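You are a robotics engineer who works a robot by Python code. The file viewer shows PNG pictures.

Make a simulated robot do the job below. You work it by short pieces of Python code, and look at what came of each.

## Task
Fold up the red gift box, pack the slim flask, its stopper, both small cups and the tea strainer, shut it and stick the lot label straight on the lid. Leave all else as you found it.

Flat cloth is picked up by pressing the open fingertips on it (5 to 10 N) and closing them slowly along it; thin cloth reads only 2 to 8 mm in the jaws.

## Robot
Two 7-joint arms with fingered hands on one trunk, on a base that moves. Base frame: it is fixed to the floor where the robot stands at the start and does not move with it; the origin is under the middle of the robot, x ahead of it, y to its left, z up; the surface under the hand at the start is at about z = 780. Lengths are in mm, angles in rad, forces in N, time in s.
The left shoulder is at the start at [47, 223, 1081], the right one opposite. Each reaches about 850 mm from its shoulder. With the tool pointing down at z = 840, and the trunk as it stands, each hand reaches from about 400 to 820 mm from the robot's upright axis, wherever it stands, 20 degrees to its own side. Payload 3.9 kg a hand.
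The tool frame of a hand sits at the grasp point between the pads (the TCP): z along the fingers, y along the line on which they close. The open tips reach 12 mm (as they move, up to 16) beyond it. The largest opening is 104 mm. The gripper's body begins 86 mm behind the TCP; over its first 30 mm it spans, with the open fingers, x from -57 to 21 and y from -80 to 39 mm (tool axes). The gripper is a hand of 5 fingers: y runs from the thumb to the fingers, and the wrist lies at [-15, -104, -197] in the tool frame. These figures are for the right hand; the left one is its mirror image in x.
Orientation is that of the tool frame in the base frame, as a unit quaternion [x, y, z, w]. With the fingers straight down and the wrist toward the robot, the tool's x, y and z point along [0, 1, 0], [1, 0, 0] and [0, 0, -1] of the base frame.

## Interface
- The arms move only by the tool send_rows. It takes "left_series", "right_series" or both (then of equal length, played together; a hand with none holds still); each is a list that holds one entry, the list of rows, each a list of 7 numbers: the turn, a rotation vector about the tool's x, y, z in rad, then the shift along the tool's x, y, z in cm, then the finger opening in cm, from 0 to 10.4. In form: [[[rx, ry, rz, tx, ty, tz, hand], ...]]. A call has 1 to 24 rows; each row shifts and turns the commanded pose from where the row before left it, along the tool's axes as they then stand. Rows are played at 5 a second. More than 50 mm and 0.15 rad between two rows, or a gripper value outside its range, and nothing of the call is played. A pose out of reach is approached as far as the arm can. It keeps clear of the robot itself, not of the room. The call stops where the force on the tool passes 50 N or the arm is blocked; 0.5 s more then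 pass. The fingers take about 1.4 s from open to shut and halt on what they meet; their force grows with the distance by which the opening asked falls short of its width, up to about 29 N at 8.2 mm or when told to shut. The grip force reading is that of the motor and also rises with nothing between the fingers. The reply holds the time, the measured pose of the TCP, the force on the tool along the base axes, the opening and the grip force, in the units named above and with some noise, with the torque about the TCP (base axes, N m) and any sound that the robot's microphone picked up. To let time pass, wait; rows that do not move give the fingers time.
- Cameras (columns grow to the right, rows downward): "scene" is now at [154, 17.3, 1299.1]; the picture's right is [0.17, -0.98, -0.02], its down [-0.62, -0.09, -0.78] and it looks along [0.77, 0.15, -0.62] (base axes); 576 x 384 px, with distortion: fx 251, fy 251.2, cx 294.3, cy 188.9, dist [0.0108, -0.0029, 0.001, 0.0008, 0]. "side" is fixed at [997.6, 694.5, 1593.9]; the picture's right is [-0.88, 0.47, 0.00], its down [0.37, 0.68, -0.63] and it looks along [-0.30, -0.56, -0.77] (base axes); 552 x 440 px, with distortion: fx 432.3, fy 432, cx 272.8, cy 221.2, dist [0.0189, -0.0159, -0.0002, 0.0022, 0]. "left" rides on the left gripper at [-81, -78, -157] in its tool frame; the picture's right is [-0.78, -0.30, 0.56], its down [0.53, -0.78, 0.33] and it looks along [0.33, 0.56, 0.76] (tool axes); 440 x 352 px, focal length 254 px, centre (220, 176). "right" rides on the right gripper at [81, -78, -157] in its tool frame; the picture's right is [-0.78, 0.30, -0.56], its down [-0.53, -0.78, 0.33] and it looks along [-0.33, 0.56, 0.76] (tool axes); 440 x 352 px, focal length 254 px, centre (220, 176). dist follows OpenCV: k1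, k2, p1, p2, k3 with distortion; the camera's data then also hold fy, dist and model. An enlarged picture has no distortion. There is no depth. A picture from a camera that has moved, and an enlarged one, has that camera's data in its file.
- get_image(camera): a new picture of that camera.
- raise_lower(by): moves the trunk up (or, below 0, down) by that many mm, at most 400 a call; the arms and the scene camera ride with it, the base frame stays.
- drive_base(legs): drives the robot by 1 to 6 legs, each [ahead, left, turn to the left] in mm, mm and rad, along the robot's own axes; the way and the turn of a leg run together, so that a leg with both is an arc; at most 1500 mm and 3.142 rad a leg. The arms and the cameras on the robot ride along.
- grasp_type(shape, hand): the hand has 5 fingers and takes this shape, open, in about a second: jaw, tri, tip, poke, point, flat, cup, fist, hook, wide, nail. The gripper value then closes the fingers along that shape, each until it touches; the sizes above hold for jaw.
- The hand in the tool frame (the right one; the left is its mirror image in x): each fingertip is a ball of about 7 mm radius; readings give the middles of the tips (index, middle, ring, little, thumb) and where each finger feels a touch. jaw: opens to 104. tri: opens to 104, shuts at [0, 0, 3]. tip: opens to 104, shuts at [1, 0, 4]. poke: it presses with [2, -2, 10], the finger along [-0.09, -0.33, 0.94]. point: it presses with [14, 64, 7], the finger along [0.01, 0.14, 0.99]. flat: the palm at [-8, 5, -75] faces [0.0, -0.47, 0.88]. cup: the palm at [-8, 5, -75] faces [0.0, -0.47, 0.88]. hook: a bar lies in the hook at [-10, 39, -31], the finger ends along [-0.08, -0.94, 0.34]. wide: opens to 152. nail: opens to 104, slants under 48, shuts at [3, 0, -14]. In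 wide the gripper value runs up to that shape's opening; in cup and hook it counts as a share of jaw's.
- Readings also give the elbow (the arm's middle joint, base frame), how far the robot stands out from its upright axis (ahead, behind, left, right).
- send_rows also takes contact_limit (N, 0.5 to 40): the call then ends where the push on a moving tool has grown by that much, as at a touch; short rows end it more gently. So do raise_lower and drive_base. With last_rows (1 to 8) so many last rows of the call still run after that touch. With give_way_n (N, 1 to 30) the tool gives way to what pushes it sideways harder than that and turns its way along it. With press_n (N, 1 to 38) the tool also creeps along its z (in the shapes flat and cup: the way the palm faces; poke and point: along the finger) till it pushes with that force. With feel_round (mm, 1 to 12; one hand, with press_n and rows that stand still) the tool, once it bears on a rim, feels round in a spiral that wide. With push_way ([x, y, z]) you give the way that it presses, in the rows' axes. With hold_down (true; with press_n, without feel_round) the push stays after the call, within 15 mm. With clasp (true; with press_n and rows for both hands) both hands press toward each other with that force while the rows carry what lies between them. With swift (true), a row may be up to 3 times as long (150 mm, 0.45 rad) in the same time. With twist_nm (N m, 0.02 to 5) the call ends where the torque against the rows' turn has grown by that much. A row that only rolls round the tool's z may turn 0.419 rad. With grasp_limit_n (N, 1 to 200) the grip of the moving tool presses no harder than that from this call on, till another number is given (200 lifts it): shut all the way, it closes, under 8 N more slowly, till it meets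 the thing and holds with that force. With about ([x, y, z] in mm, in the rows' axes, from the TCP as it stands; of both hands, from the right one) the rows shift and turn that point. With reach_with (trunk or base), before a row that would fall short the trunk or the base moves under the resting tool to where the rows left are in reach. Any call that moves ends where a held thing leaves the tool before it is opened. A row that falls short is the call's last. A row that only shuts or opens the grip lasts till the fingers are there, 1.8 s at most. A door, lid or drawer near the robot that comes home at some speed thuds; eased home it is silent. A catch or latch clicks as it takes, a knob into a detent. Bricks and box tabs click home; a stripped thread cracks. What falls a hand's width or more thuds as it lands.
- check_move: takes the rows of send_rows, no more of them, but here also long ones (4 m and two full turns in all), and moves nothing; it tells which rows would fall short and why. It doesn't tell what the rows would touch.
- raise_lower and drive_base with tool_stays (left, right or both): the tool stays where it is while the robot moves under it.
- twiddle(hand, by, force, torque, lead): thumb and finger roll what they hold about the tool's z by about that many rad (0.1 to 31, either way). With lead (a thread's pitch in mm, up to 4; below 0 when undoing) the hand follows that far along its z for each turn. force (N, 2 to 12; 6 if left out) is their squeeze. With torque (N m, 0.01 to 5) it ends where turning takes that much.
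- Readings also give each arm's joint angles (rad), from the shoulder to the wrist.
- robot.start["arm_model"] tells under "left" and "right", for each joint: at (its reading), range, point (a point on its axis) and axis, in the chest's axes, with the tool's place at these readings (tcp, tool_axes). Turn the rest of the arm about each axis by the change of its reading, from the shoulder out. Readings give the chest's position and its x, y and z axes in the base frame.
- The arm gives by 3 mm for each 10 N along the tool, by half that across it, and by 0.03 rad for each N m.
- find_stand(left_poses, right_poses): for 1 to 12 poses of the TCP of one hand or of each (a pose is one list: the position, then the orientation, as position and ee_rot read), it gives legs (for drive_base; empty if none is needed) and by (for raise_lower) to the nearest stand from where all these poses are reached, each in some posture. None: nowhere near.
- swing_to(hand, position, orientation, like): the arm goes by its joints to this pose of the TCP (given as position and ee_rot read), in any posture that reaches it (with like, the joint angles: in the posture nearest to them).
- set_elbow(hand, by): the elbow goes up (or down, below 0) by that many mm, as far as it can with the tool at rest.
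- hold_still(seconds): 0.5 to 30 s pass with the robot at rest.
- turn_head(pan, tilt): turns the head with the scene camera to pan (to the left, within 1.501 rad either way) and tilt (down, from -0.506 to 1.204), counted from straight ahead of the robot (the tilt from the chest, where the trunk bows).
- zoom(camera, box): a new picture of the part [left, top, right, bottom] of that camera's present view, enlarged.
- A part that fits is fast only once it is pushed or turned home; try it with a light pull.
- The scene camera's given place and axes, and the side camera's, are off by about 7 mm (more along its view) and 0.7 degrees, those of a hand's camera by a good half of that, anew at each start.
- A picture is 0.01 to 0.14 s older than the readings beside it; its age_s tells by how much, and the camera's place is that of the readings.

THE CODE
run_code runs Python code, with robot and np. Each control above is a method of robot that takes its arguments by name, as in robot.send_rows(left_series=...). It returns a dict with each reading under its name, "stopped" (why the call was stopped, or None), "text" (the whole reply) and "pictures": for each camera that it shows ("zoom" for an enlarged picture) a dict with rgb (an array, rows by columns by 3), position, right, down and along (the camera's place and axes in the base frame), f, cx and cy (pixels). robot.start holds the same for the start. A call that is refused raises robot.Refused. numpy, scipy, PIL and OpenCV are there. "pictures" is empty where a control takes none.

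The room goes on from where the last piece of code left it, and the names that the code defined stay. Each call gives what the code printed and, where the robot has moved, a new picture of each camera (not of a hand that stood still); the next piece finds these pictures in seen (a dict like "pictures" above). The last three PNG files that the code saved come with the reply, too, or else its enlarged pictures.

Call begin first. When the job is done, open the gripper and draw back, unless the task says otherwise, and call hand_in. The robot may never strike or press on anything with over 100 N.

Request:
begin()

```text
The code runs in /workdir/runs/start0.
time_s: 0.0
left_position: [471.8, 252.7, 1037.1]
left_ee_rot: [0.707, 0.707, 0.001, -0.001]
left_contact_force: [0.1, 0.4, -0.1]
left_ft_torque: [0.02, 0.03, 0.03]
left_finger_gap: 104.0
left_gripper_force: 0.1
left_shape: jaw
left_fingertips: [[-5.8, 58.1, 2.6], [11.5, 58.7, 4.1], [28.1, 60.2, -0.4], [42.7, 56.6, -18.7], [-1.1, -58.8, 2.5]]
left_joint angles: [1.365, 0.834, -0.552, 2.072, 1.096, -1.983, 0.81]
left_elbow: [268.4, 457.1, 1022.3]
right_position: [567.5, -165.6, 1029.9]
right_ee_rot: [0.707, 0.707, 0.0, 0.0]
right_contact_force: [-0.5, -0.6, 0.4]
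right_ft_torque: [-0.01, -0.03, -0.02]
right_finger_gap: 103.7
right_gripper_force: 0.1
right_shape: jaw
right_fingertips: [[5.8, 57.6, 3.5], [-10.0, 59.7, 4.1], [-28.2, 58.9, 0.2], [-43.1, 56.4, -19.4], [0.2, -59.3, 1.9]]
right_joint angles: [1.646, 0.635, -1.018, 1.724, -2.103, 1.726, -2.251]
right_elbow: [324.0, -404.0, 1076.7]
trunk travel left (down, up): [-202.0, 189.0]
robot x, y, heading: [2.1, 0.1, -0.004]
stands out: [643.0, 413.0, 539.0, 482.0]
chest position: [9.3, 1.0, 1085.7]
chest axes: [[0.9915, -0.0001, -0.1304], [0.0, 1.0, -0.0004], [0.1304, 0.0004, 0.9915]]
head pan, tilt: [0.175, 0.543]
at 0 s; pictures: scene, right, left, side
```

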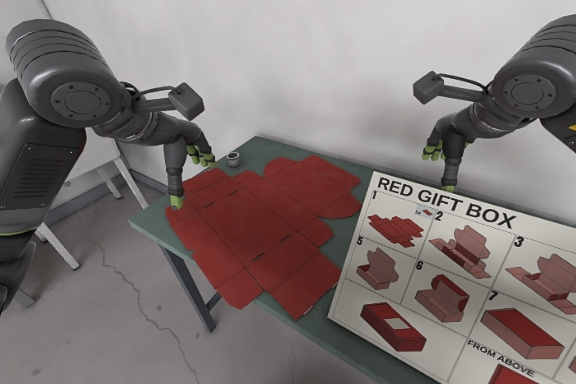

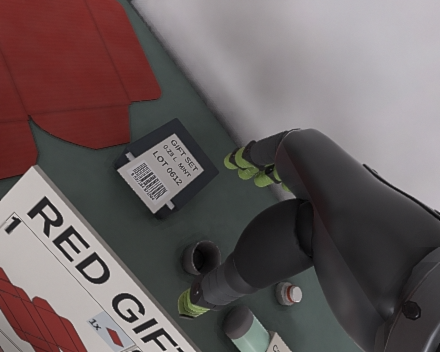

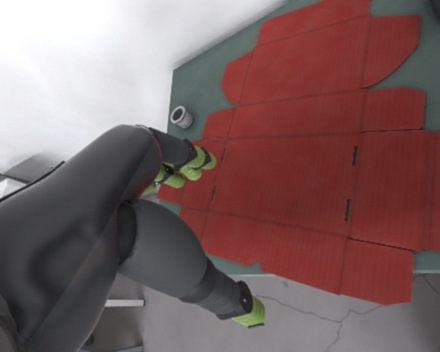

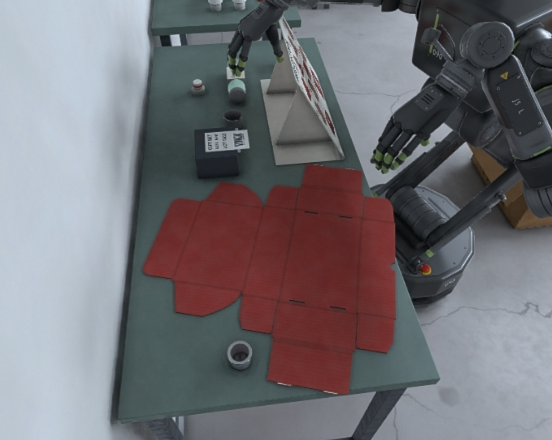

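```python
from PIL import Image
import cv2, time
print(robot.start.keys())
print(robot.start['arm_model'])
for k,v in robot.start['pictures'].items():
    print(k,{a:(b if a!='rgb' else b.shape) for a,b in v.items()})
r=robot.zoom(camera='scene',box=[320,160,576,384]); Image.fromarray(r['pictures']['zoom']['rgb']).save('a.png')
print(r['text'])
r=robot.zoom(camera='side',box=[130,150,410,420]); Image.fromarray(r['pictures']['zoom']['rgb']).save('b.png')
r=robot.zoom(camera='side',box=[150,30,350,190]); Image.fromarray(r['pictures']['zoom']['rgb']).save('c.png')
print(r['pictures']['zoom']['rgb'].shape)
```

```text
dict_keys(['stopped', 'text', 'time_s', 'left_position', 'left_ee_rot', 'left_contact_force', 'left_ft_torque', 'left_finger_gap', 'left_gripper_force', 'left_shape', 'left_fingertips', 'left_joint angles', 'left_elbow', 'right_position', 'right_ee_rot', 'right_contact_force', 'right_ft_torque', 'right_finger_gap', 'right_gripper_force', 'right_shape', 'right_fingertips', 'right_joint angles', 'right_elbow', 'trunk travel left (down, up)', 'robot x, y, heading', 'stands out', 'chest position', 'chest axes', 'head pan, tilt', 'pictures', 'arm_model'])
{'left': {'at': [1.36415, 0.83479, -0.55117, 2.07153, 1.09659, -1.98234, 0.80896], 'range': [[-1.15192, 2.96706], [-0.40143, 2.56563], [-2.56563, 2.56563], [0.03491, 2.51327], [-2.86234, 2.86234], [-2.00713, 2.00713], [-3.00197, 3.00197]], 'point': [[37.8, 153.1, 0.5], [37.8, 222.6, 0.5], [102.3, 295.5, -12.9], [264.1, 458.4, -29.0], [297.4, 403.7, 46.3], [332.3, 267.1, 195.9], [370.9, 267.2, 156.8]], 'axis': [[0.0001, -1.0, -0.0004], [0.2033, -0.0004, 0.9791], [-0.6572, -0.7413, 0.1362], [0.5118, -0.5716, -0.6413], [-0.1699, 0.6645, -0.7277], [-0.5155, -0.6893, -0.5091], [-0.7018, -0.0013, 0.7124]], 'slides': [False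, False, False, False, False, False, False], 'tcp': [461.9, 252.4, 14.1], 'tool_axes': [[0.0, 1.0, 0.0018], [0.9913, -0.0002, 0.1317], [0.1317, 0.0018, -0.9913]]}, 'right': {'at': [1.64619, 0.63513, -1.01823, 1.72491, -2.10242, 1.72613, -2.25078], 'range': [[-1.15192, 2.96706], [-0.40143, 2.56563], [-2.56563, 2.56563], [0.03491, 2.51327], [-2.86234, 2.86234], [-2.00713, 2.00713], [-3.00197, 3.00197]], 'point': [[37.8, -154.0, 0.4], [37.8, -223.5, 0.3], [116.7, -281.8, 6.4], [310.0, -404.1, 31.9], [359.6, -339.4, 87.7], [428.3, -181.5, 200.1], [466.9, -181.5, 160.9]], 'axis': [[0.0001, -1.0, -0.0004], [0.0774, 0.0004, -0.997], [0.8026, -0.5932, 0.062], [-0.3762, -0.4228, 0.8244], [0.3341, 0.768, 0.5464], [-0.5542, 0.629, -0.5452], [0.7015, 0.0003, -0.7127]], 'slides': [False, False, False, False, False, False, False], 'tcp': [557.7, -166.4, 18.3], 'tool_axes': [[0.0, 1.0, 0.0004], [0.9913, 0.0, 0.1313], [0.1313, 0.0005, -0.9913]]}}
scene {'position': array([ 154. ,   17.3, 1299.1]), 'right': array([ 0.1721, -0.9848, -0.0222]), 'down': array([-0.6165, -0.0901, -0.7822]), 'along': array([ 0.7683,  0.1484, -0.6226]), 'f': 251.0, 'cx': 294.3, 'cy': 188.9, 'fy': 251.2, 'dist': array([ 0.0108, -0.0029,  0.001 ,  0.0008,  0.    ]), 'model': 'radial', 'age_s': 0.021, 'rgb': (384, 576, 3)}
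right {'position': array([ 488.3,  -84.3, 1186. ]), 'right': array([ 0.2966, -0.7752,  0.5576]), 'down': array([-0.7774, -0.5352, -0.3304]), 'along': array([ 0.5545, -0.3355, -0.7615]), 'f': 254.3, 'cx': 220.0, 'cy': 176.0, 'age_s': 0.038, 'rgb': (352, 440, 3)}
left {'position': array([ 394.4,  171.3, 1193.5]), 'right': array([-0.2974, -0.7759, -0.5562]), 'down': array([-0.7773,  0.5351, -0.3308]), 'along': array([ 0.5543,  0.334 , -0.7623]), 'f': 254.3, 'cx': 220.0, 'cy': 176.0, 'age_s': 0.04, 'rgb': (352, 440, 3)}
side {'position': array([ 997.6,  694.5, 1593.9]), 'right': array([-0.8805,  0.474 ,  0.    ]), 'down': array([ 0.3668,  0.6814, -0.6333]), 'along': array([-0.3002, -0.5577, -0.7739]), 'f': 432.3, 'cx': 272.8, 'cy': 221.2, 'fy': 432.0, 'dist': array([ 0.0189, -0.0159, -0.0002,  0.0022,  0.    ]), 'model': 'radial', 'age_s': 0.041, 'rgb': (440, 552, 3)}
1.73 times; it has an f, cx and cy of its own
(443, 552, 3)
at 0 s; pictures: a.png, b.png, c.png
```

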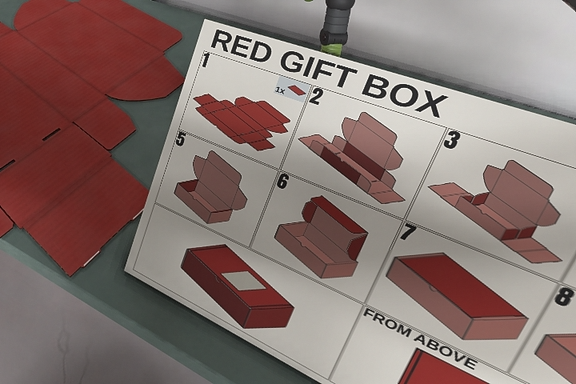

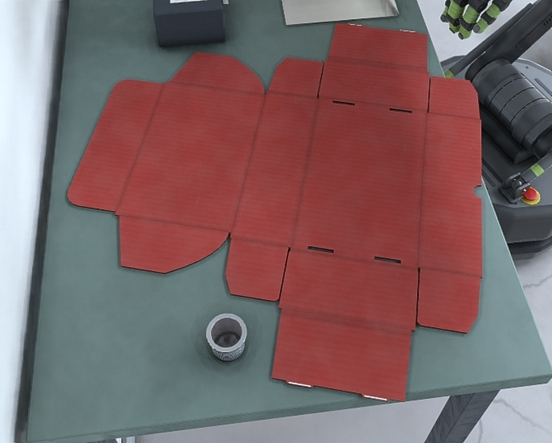

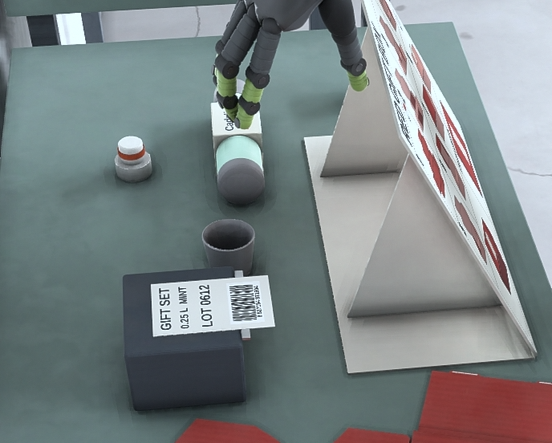

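```python
r=robot.turn_head(pan=-0.55,tilt=0.8)
print(r['text'])
def Z(cam,box,name,scale=1):
    r=robot.zoom(camera=cam,box=box); p=r['pictures']['zoom']
    im=Image.fromarray(p['rgb'])
    if scale!=1: im=im.resize((int(im.width*scale),int(im.height*scale)),Image.LANCZOS)
    im.save(name); return p
```

```text
time_s: 1.5
left_position: [472.0, 253.0, 1036.9]
left_ee_rot: [0.707, 0.707, -0.001, -0.001]
left_contact_force: [-0.2, 0.5, -0.7]
left_ft_torque: [-0.05, 0.0, -0.01]
left_finger_gap: 104.0
left_gripper_force: 0.1
left_shape: jaw
left_fingertips: [[-5.8, 58.1, 2.6], [11.5, 58.7, 4.1], [28.1, 60.2, -0.4], [42.7, 56.6, -18.7], [-1.1, -58.8, 2.5]]
left_joint angles: [1.363, 0.836, -0.552, 2.07, 1.098, -1.983, 0.808]
left_elbow: [265.6, 458.0, 1021.8]
right_position: [567.7, -165.3, 1029.8]
right_ee_rot: [0.707, 0.707, 0.0, 0.0]
right_contact_force: [0.3, -0.2, -0.3]
right_ft_torque: [0.01, -0.02, 0.03]
right_finger_gap: 103.7
right_gripper_force: 0.0
right_shape: jaw
right_fingertips: [[5.8, 57.6, 3.5], [-10.0, 59.7, 4.1], [-28.2, 58.9, 0.2], [-43.1, 56.4, -19.4], [0.2, -59.3, 1.9]]
right_joint angles: [1.646, 0.634, -1.019, 1.723, -2.103, 1.726, -2.251]
right_elbow: [320.7, -402.5, 1075.8]
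trunk travel left (down, up): [-202.0, 189.0]
robot x, y, heading: [2.1, 0.1, -0.004]
stands out: [643.0, 413.0, 540.0, 481.0]
chest position: [9.3, 1.0, 1085.7]
chest axes: [[0.9915, 0.0, -0.1304], [0.0, 1.0, -0.0004], [0.1304, 0.0004, 0.9915]]
head pan, tilt: [-0.55, 0.798]
at 1 s; pictures: scene, side
```

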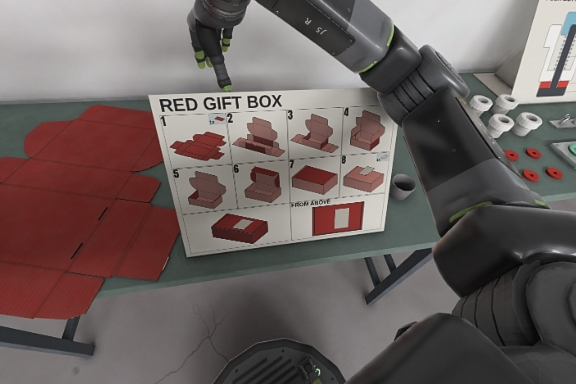

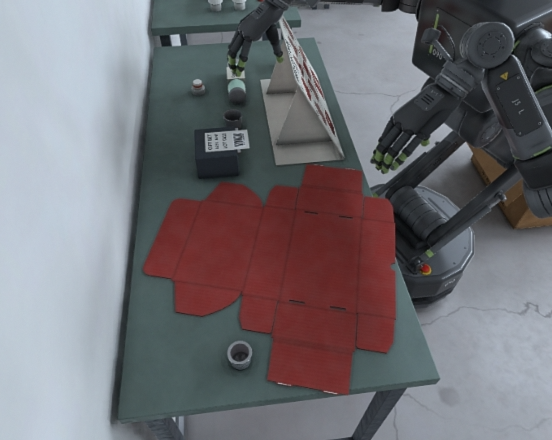

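```python
Z('scene',[155,105,290,195],'a.png',1.7);Z('scene',[275,95,410,185],'b.png',1.7);Z('scene',[160,155,310,255],'c.png',1.7)
```

```text
at 1 s; pictures: a.png, b.png, c.png
```

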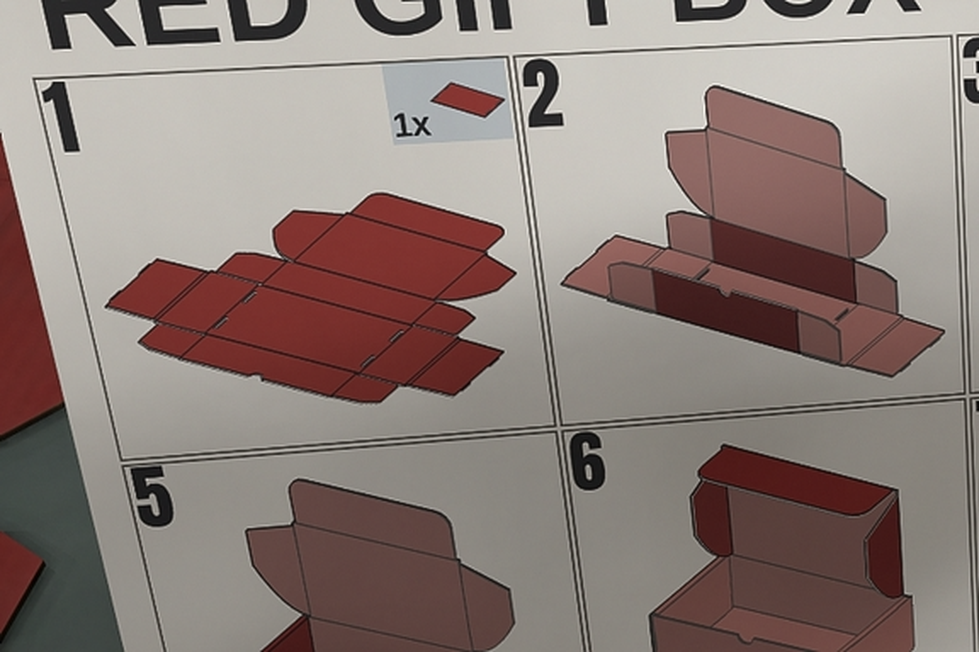

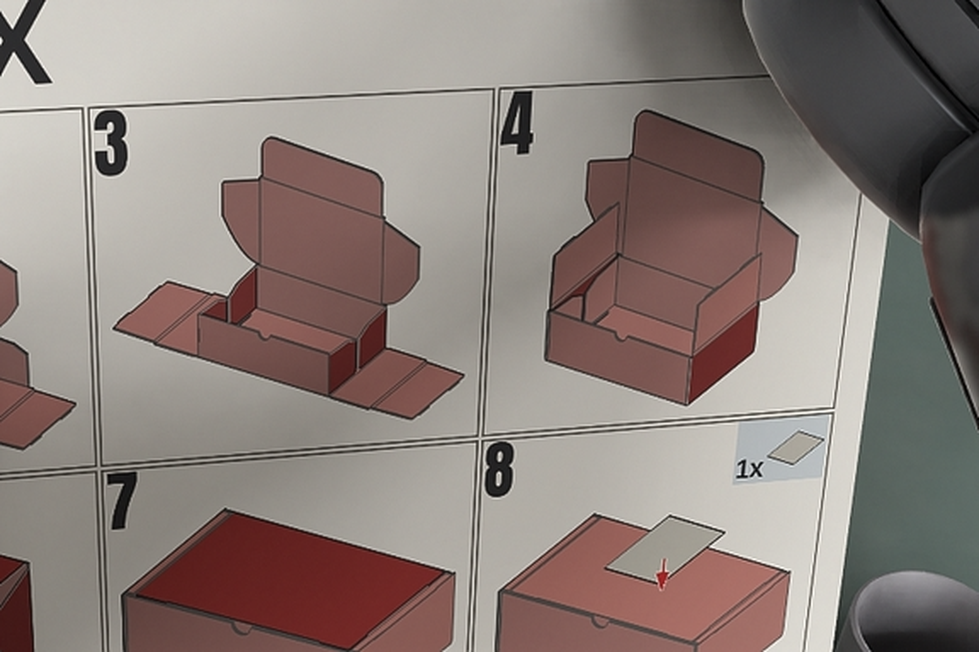

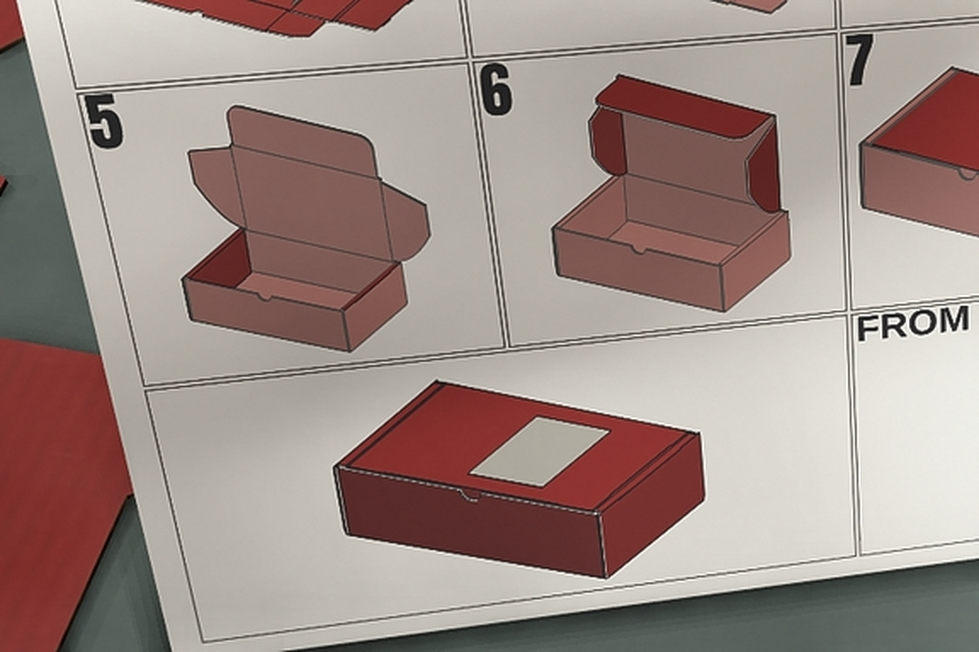

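```python
Z('scene',[280,150,400,240],'a.png',1.7);Z('scene',[285,190,385,250],'b.png',1.7);Z('scene',[380,60,576,220],'c.png',1.5)
```

```text
at 1 s; pictures: a.png, b.png, c.png
```

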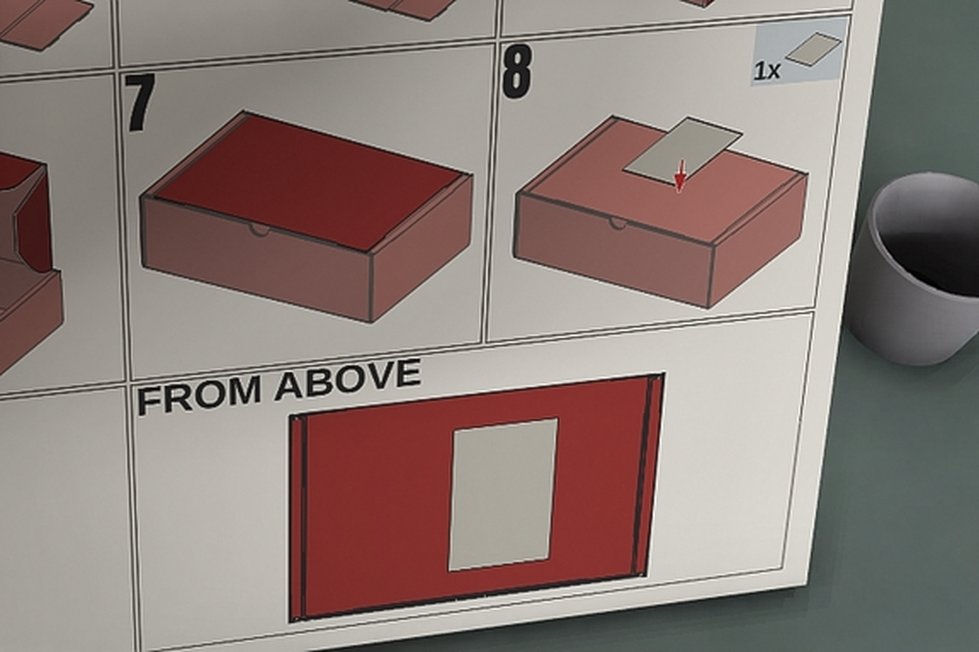

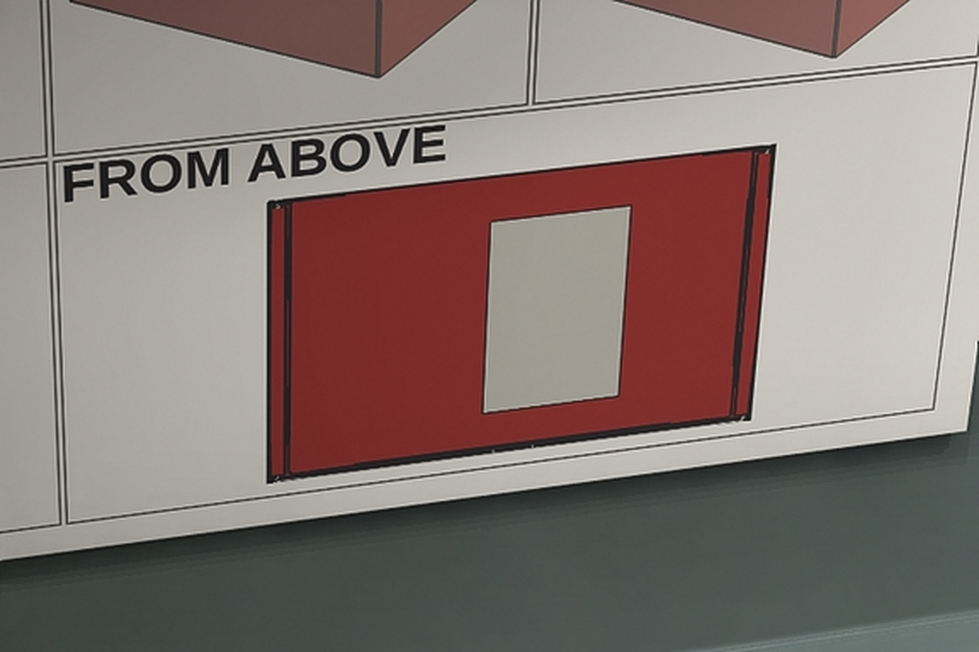

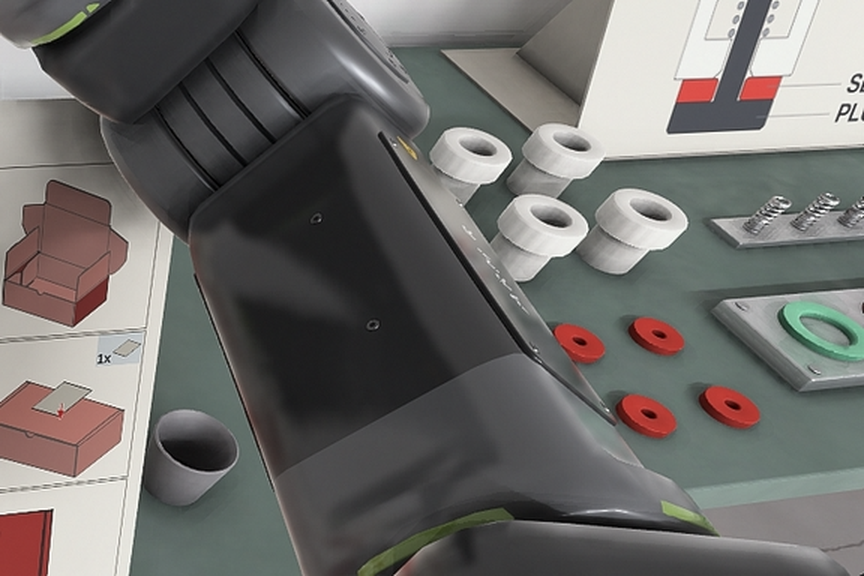

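```python
from scipy.spatial.transform import Rotation as Rot
def proj(p,P):
    P=np.asarray(P,float); d=P-p['position']
    x=d@p['right'];y=d@p['down'];z=d@p['along']
    x=x/z;y=y/z
    if 'dist' in p and p['dist'] is not None:
        k1,k2,p1,p2,k3=p['dist']; r2=x*x+y*y; f=1+k1*r2+k2*r2*r2+k3*r2**3
        x,y=x*f+2*p1*x*y+p2*(r2+2*x*x), y*f+p1*(r2+2*y*y)+2*p2*x*y
    return np.stack([p['cx']+p['f']*x,p['cy']+p.get('fy',p['f'])*y],-1),z
def ray(p,u,v):
    x=(u-p['cx'])/p['f'];y=(v-p['cy'])/p.get('fy',p['f'])
    if 'dist' in p and p['dist'] is not None:
        K=np.array([[p['f'],0,p['cx']],[0,p.get('fy',p['f']),p['cy']],[0,0,1]])
        x,y=cv2.undistortPoints(np.array([[[u,v]]],float),K,np.array(p['dist']))[0,0]
    d=p['along']+x*p['right']+y*p['down']; return d/np.linalg.norm(d)
def onz(p,u,v,z=780):
    d=ray(p,u,v); return p['position']+d*(z-p['position'][2])/d[2]
def tri(obs):
    A=np.zeros((3,3));b=np.zeros(3)
    for p,u,v in obs:
        d=ray(p,u,v);M=np.eye(3)-np.outer(d,d);A+=M;b+=M@p['position']
    X=np.linalg.solve(A,b)
    return X,[np.linalg.norm(np.cross(ray(p,u,v),X-p['position'])) for p,u,v in obs]
s=robot.get_image(camera='side')['pictures']['side']
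for n,(u,v) in dict(c1=(438,378),c2=(119,418),c3=(315,39),c4=(155,46)).items(): print(n,onz(s,u,v))
sc=robot.start['pictures']['scene']
for (u,v) in [(129,223),(256,136)]: print(onz(sc,u,v))
print(tri([(s,438,378),(sc,129,223)]),tri([(s,119,418),(sc,256,136)]))
```

```text
c1 [590.15599272 587.46852312 780.        ]
c2 [1135.20329641  375.10637133  780.        ]
c3 [ 132.63724715 -584.81216126  780.        ]
c4 [ 669.3956919  -818.37806178  780.        ]
[570.28560206 586.90757982 780.        ]
[1149.94270837  380.19477764  780.        ]
(array([580.57803995, 590.60799381, 770.9528377 ]), [np.float64(6.419421138528444), np.float64(6.419421138528561)]) (array([1134.94441724,  376.26938597,  786.78484157]), [np.float64(1.6050392268839877), np.float64(1.6050392268841143)])
at 1 s; pictures: none, as the robot has not moved
```

```python
TH=np.radians(-21.3)
RT=Rot.from_euler('z',TH).as_matrix()
def T2B(P): return np.asarray(P,float)@RT.T
def B2T(P): return np.asarray(P,float)@RT
def ortho(p,xr,yr,z=780,sc=1.5,grid=50,name=None):
    # picture: up=+X, left=+Y
    H=int((xr[1]-xr[0])*sc);W=int((yr[1]-yr[0])*sc)
    X=xr[1]-np.arange(H)/sc;Y=yr[1]-np.arange(W)/sc
    XX,YY=np.meshgrid(X,Y,indexing='ij')
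    P=T2B(np.stack([XX,YY,np.full_like(XX,z)],-1))
    uv,zz=proj(p,P); uv[zz<=0]=-10
    im=cv2.remap(p['rgb'],uv[...,0].astype('f4'),uv[...,1].astype('f4'),cv2.INTER_CUBIC)
    if grid:
        ov=im.copy()
        for x in np.arange(np.ceil(xr[0]/grid)*grid,xr[1],grid):
            v=int(round((xr[1]-x)*sc));cv2.line(ov,(0,v),(W,v),(255,255,0),1);cv2.putText(im,str(int(x)),(2,v-2),0,0.4,(255,255,0),1);cv2.putText(ov,str(int(x)),(2,v-2),0,0.4,(255,255,0),1)
        for y in np.arange(np.ceil(yr[0]/grid)*grid,yr[1],grid):
            u=int(round((yr[1]-y)*sc));cv2.line(ov,(u,0),(u,H),(255,255,0),1);cv2.putText(im,str(int(y)),(u+2,12),0,0.4,(255,255,0),1);cv2.putText(ov,str(int(y)),(u+2,12),0,0.4,(255,255,0),1)
        im=cv2.addWeighted(im,0.75,ov,0.25,0)
    if name: Image.fromarray(im).save(name)
    return im
p=robot.zoom(camera='side',box=[130,150,410,420])['pictures']['zoom']
ortho(p,(300,950),(150,800),z=782,sc=1.6,name='a.png')
ortho(robot.start['pictures']['left'],(300,950),(150,800),z=782,sc=1.6,name='b.png')
ortho(s,(300,950),(-550,300),z=780,sc=1.2,name='c.png');
```

```text
at 1 s; pictures: a.png, b.png, c.png
```

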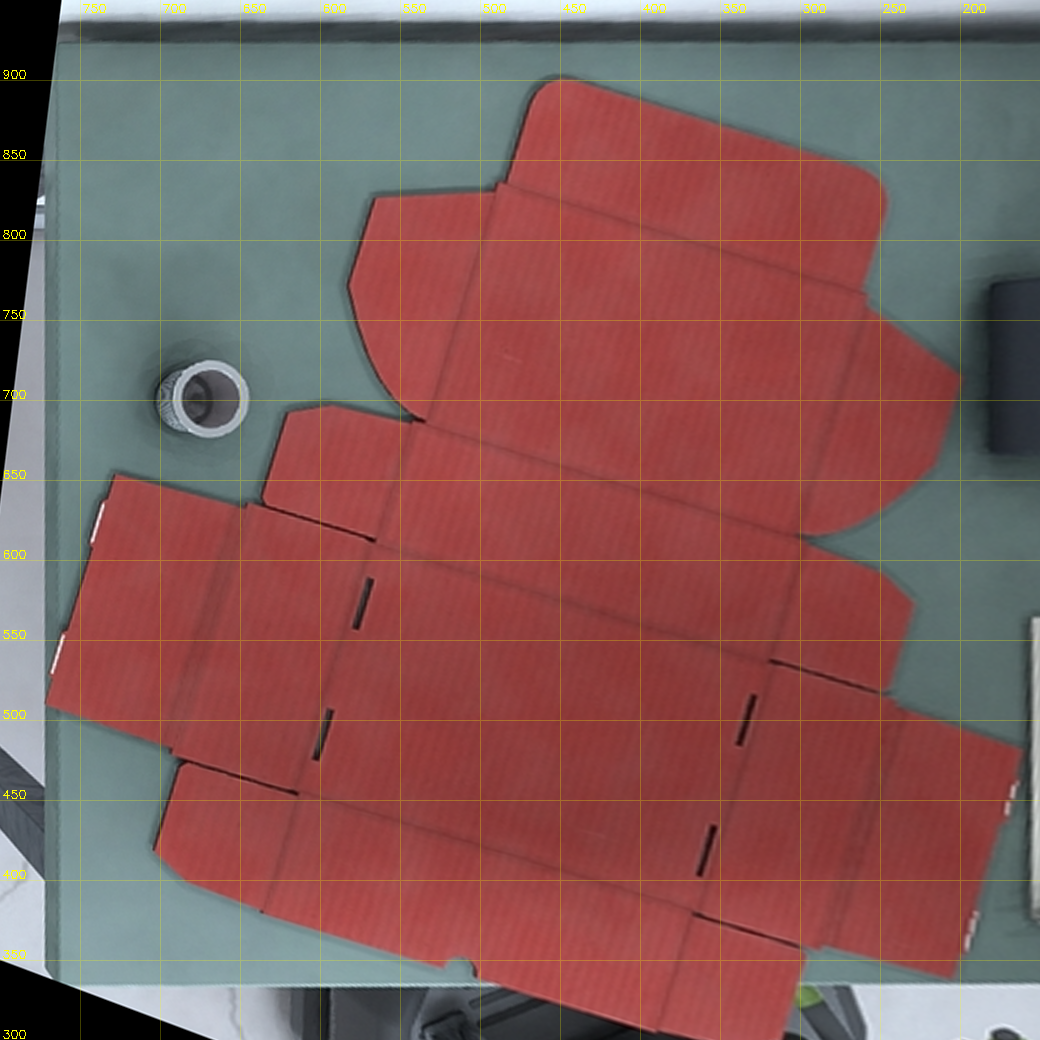

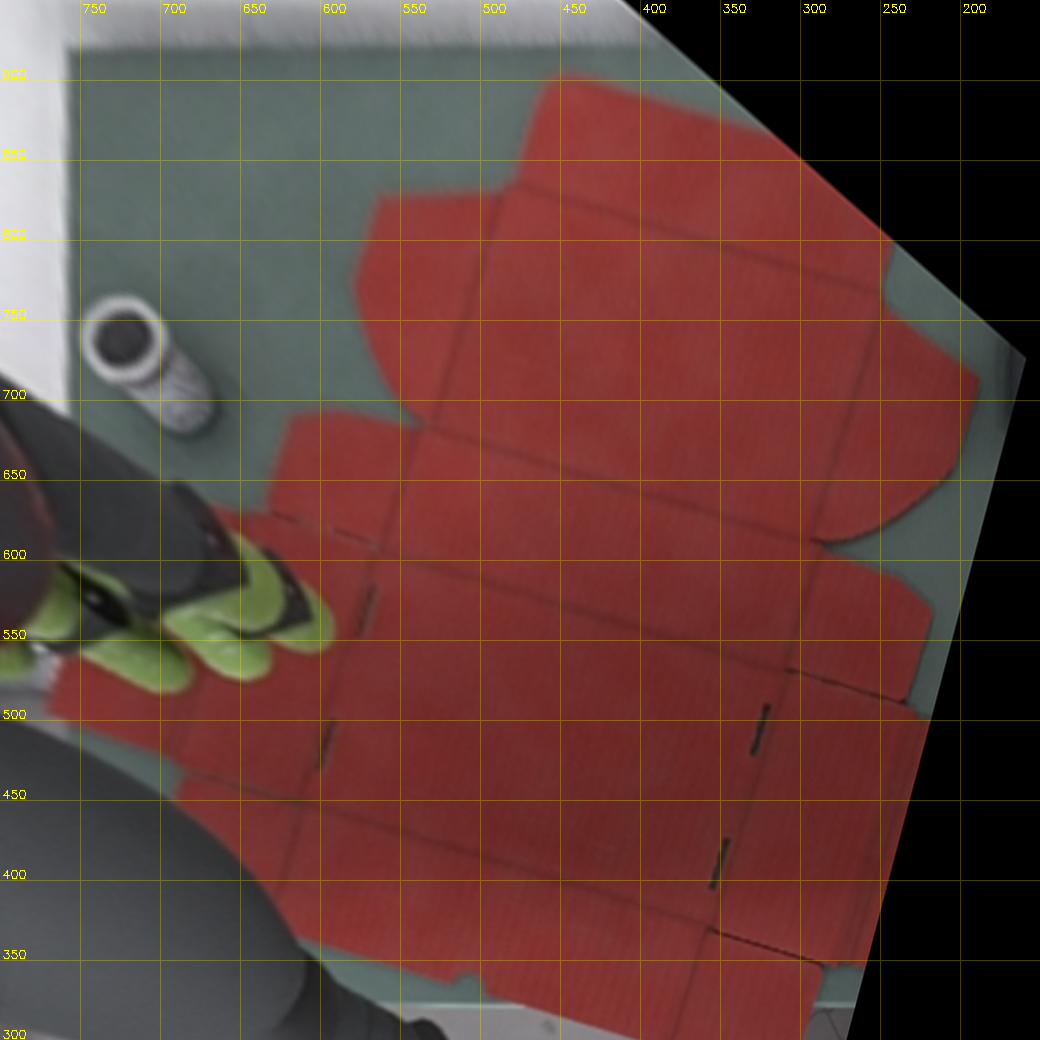

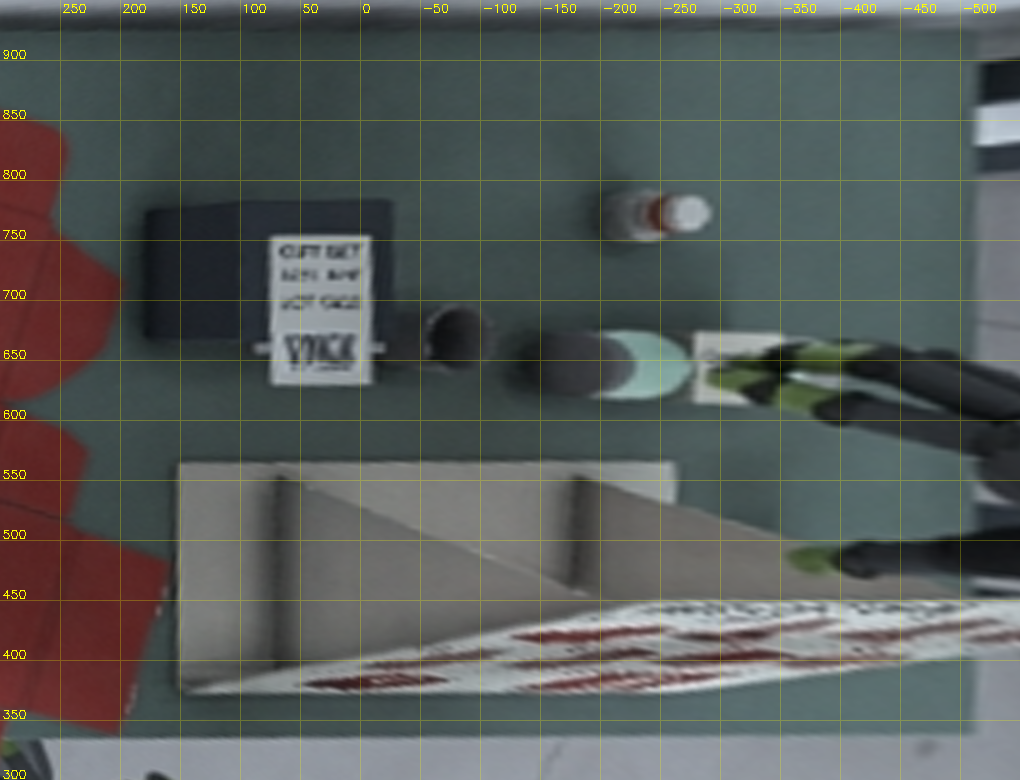

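```python
Z('side',[185,40,285,130],'a.png',1.6);Z('right',[90,100,330,352],'b.png',2);Z('side',[205,325,275,385],'c.png',1.2)
```

```text
at 1 s; pictures: a.png, b.png, c.png
```

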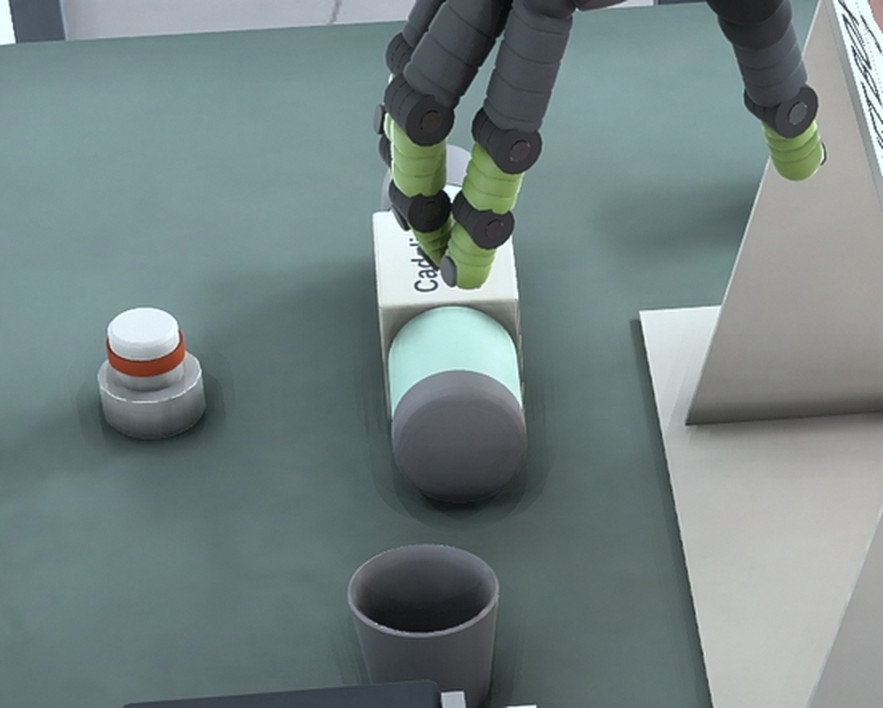

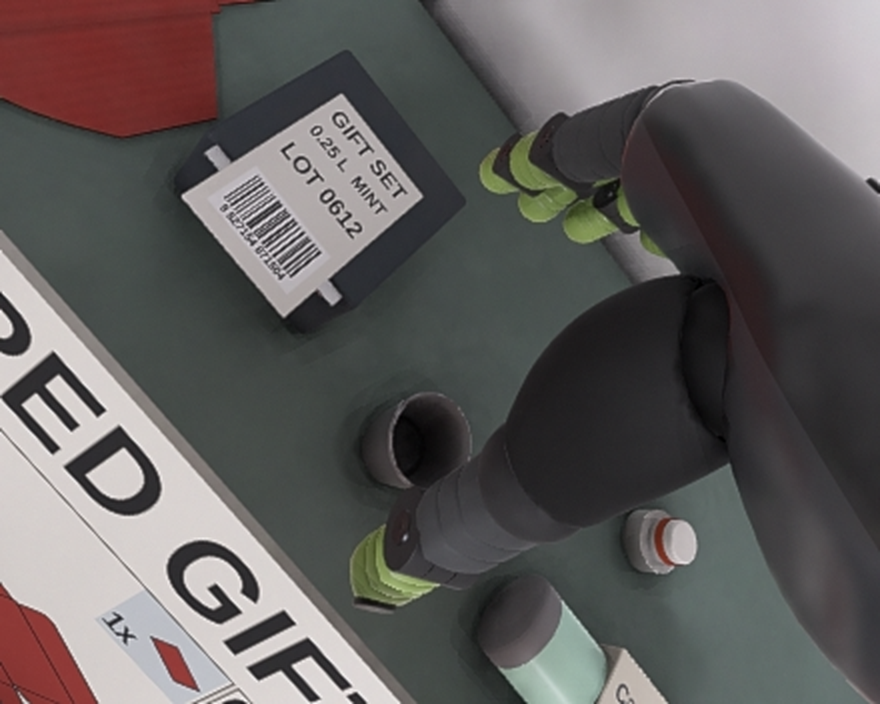

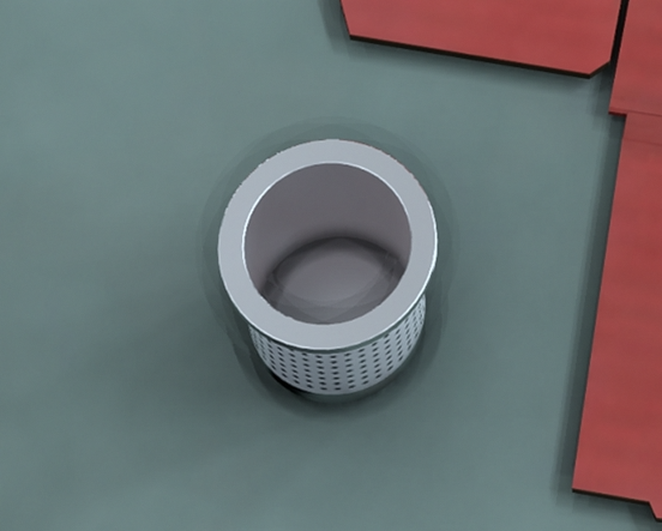

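```python
sc2=robot.get_image(camera='scene')['pictures']['scene']
rc=robot.start['pictures']['right']
X,e=tri([(sc2,149,95),(sc,373,171),(rc,36,166)]);print('card top left',B2T(X),e)
print('card bl',B2T(onz(sc2,186,257)),'br',B2T(onz(sc2,384,232)))
print('cup2',B2T(onz(sc2,400,195)))
r=robot.turn_head(pan=1.0,tilt=0.9)
Image.fromarray(robot.get_image(camera='scene')['pictures']['scene']['rgb']).resize((1152,768)).save('a.png')
r=robot.turn_head(pan=0.2,tilt=1.2)
```

```text
card top left [ 515.97604179  146.08345066 1047.80450034] [np.float64(2.378660184106658), np.float64(1.38072633234557), np.float64(3.427591743702132)]
card bl [369.16987683 152.06596441 780.        ] br [ 366.27282478 -278.37776309  780.        ]
cup2 [ 461.53331118 -362.32893562  780.        ]
at 5 s; pictures: scene, side, a.png
```

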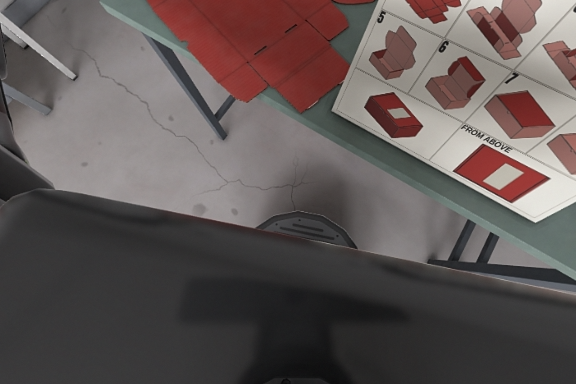

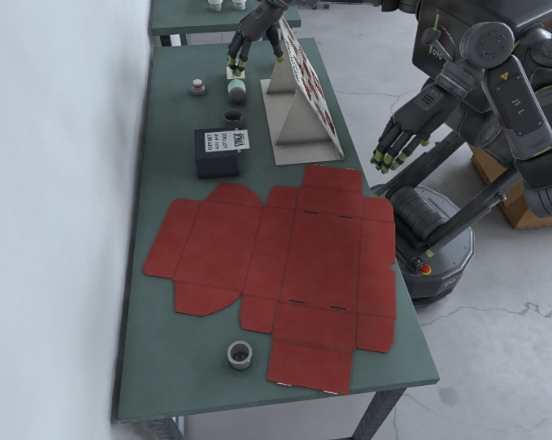

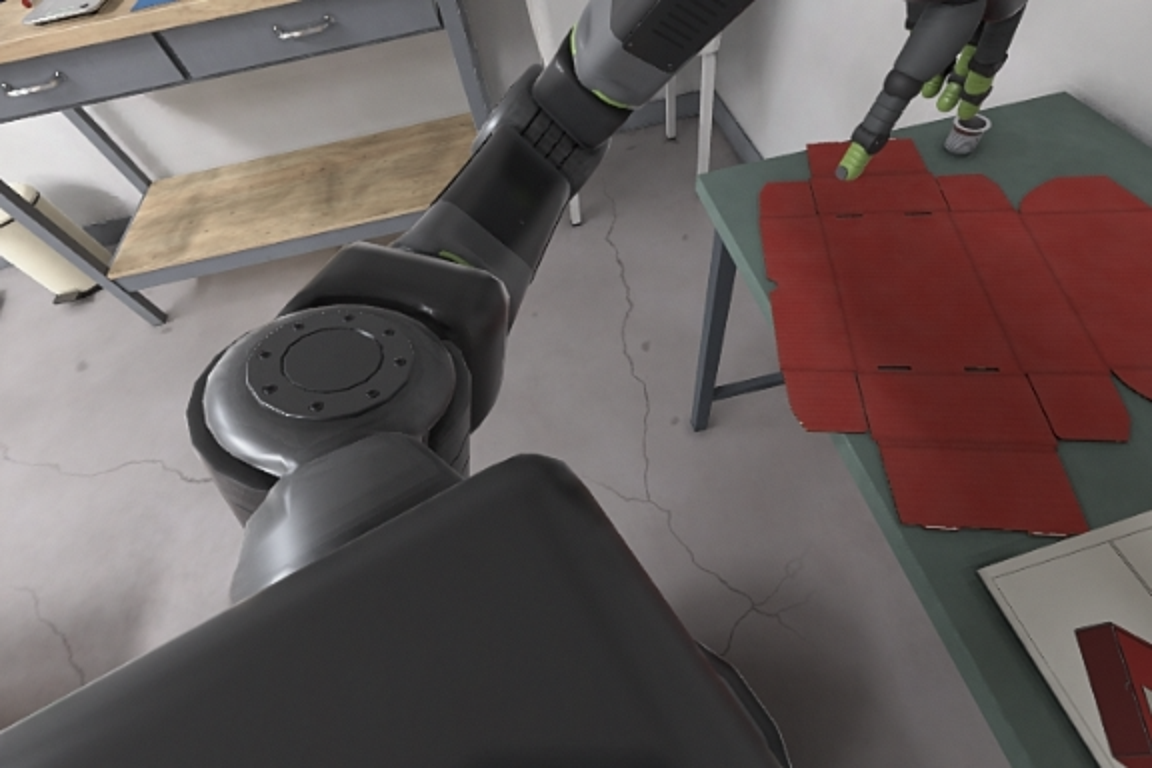

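```python
np.set_printoptions(precision=1,suppress=True,linewidth=160)
ST={}
def upd(r):
    for k,v in r.items():
        if k not in('pictures',): ST[k]=v
    return r
def pose(h):
    return B2T(ST[h+'_position']), RT.T@Rot.from_quat(ST[h+'_ee_rot']).as_matrix()
def tips(h):
    p,R=pose(h); return p+np.array(ST[h+'_fingertips'])@R.T
def show(hs=('left','right')):
    for h in hs:
        p,R=pose(h)
        print(h[0].upper(),'p',p,'y',np.round(R[:,1],2).tolist(),'z',np.round(R[:,2],2).tolist(),'F',B2T(ST[h+'_contact_force']),'gap',ST[h+'_finger_gap'],'gf',ST[h+'_gripper_force'],'elb',B2T(ST[h+'_elbow']).round(),'q',np.round(ST[h+'_joint angles'],2).tolist())
    extra=[l for l in ST['text'].split('\n') if not any(l.startswith(k) for k in ['time_s','left_position','left_ee','left_contact_f','left_ft','left_finger_gap','left_gripper','left_shape','left_fingertips','left_joint','left_elbow','right_position','right_ee','right_contact_f','right_ft','right_finger_gap','right_gripper','right_shape','right_fingertips','right_joint','right_elbow','trunk travel','robot x','stands out','chest','head pan'])]
    if extra or ST['stopped']: print('  >>',ST['stopped'],extra)
upd(robot.raise_lower(by=130)); show()
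print(ST['chest position'],ST['chest axes'],ST['trunk travel left (down, up)'])
```

```text
L p [ 348.4  408.3 1166.4] y [0.93, 0.36, 0.0] z [0.0, 0.0, -1.0] F [ 0.1  0.  -0.3] gap 104.0 gf 0.0 elb [  72.  500. 1145.] q [1.22, 0.76, -0.54, 1.96, 0.99, -1.96, 0.71]
R p [ 589.3   51.6 1158.3] y [0.93, 0.36, 0.0] z [0.0, -0.0, -1.0] F [0.  0.5 0.5] gap 103.7 gf 0.1 elb [ 413. -270. 1245.] q [1.67, 0.64, -1.24, 1.59, -2.02, 1.55, -2.26]
[-23.1, 0.4, 1216.2] [[0.9999, 0.0, -0.0167], [0.0, 1.0, -0.0004], [0.0167, 0.0004, 0.9999]] [-332.0, 59.0]
at 7 s; pictures: scene, right, left, side
```

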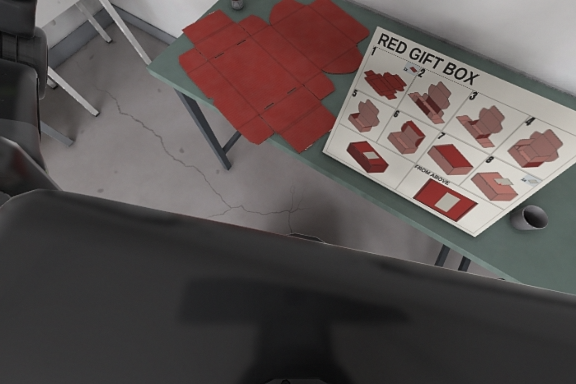

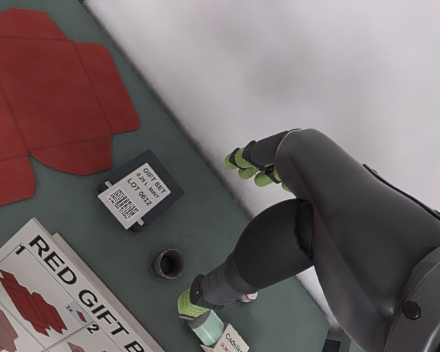

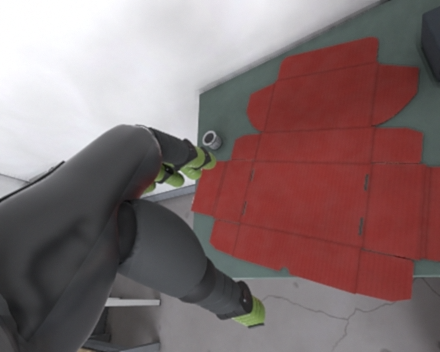

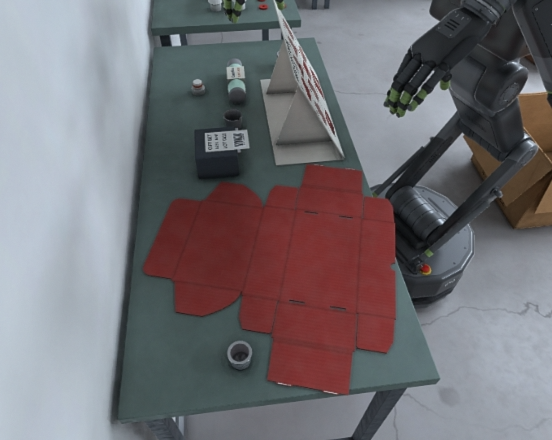

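```python
s=robot.get_image(camera='side')['pictures']['side']
for u,v in [(516,228),(552,222),(470,160)]: print(B2T(onz(s,u,v,0)))
for u,v in [(500,198),(466,140),(490,130)]: print(B2T(onz(s,u,v,250)))
Z('side',[185,40,285,130],'a.png',1.3)
upd(robot.turn_head(pan=1.5,tilt=0.7))
p=robot.get_image(camera='scene')['pictures']['scene']
Image.fromarray(p['rgb']).resize((1152,768)).save('b.png')
ortho(p,(-900,900),(0,2000),z=0,sc=0.45,grid=200,name='c.png');
```

```text
[-603.  -106.2    0. ]
[-787. -120.   -0.]
[-580.3 -577.4    0. ]
[-412.1  -91.   250. ]
[-420.3 -462.8  250. ]
[-563.2 -518.7  250. ]
at 9 s; pictures: scene, side, a.png, b.png, c.png
```

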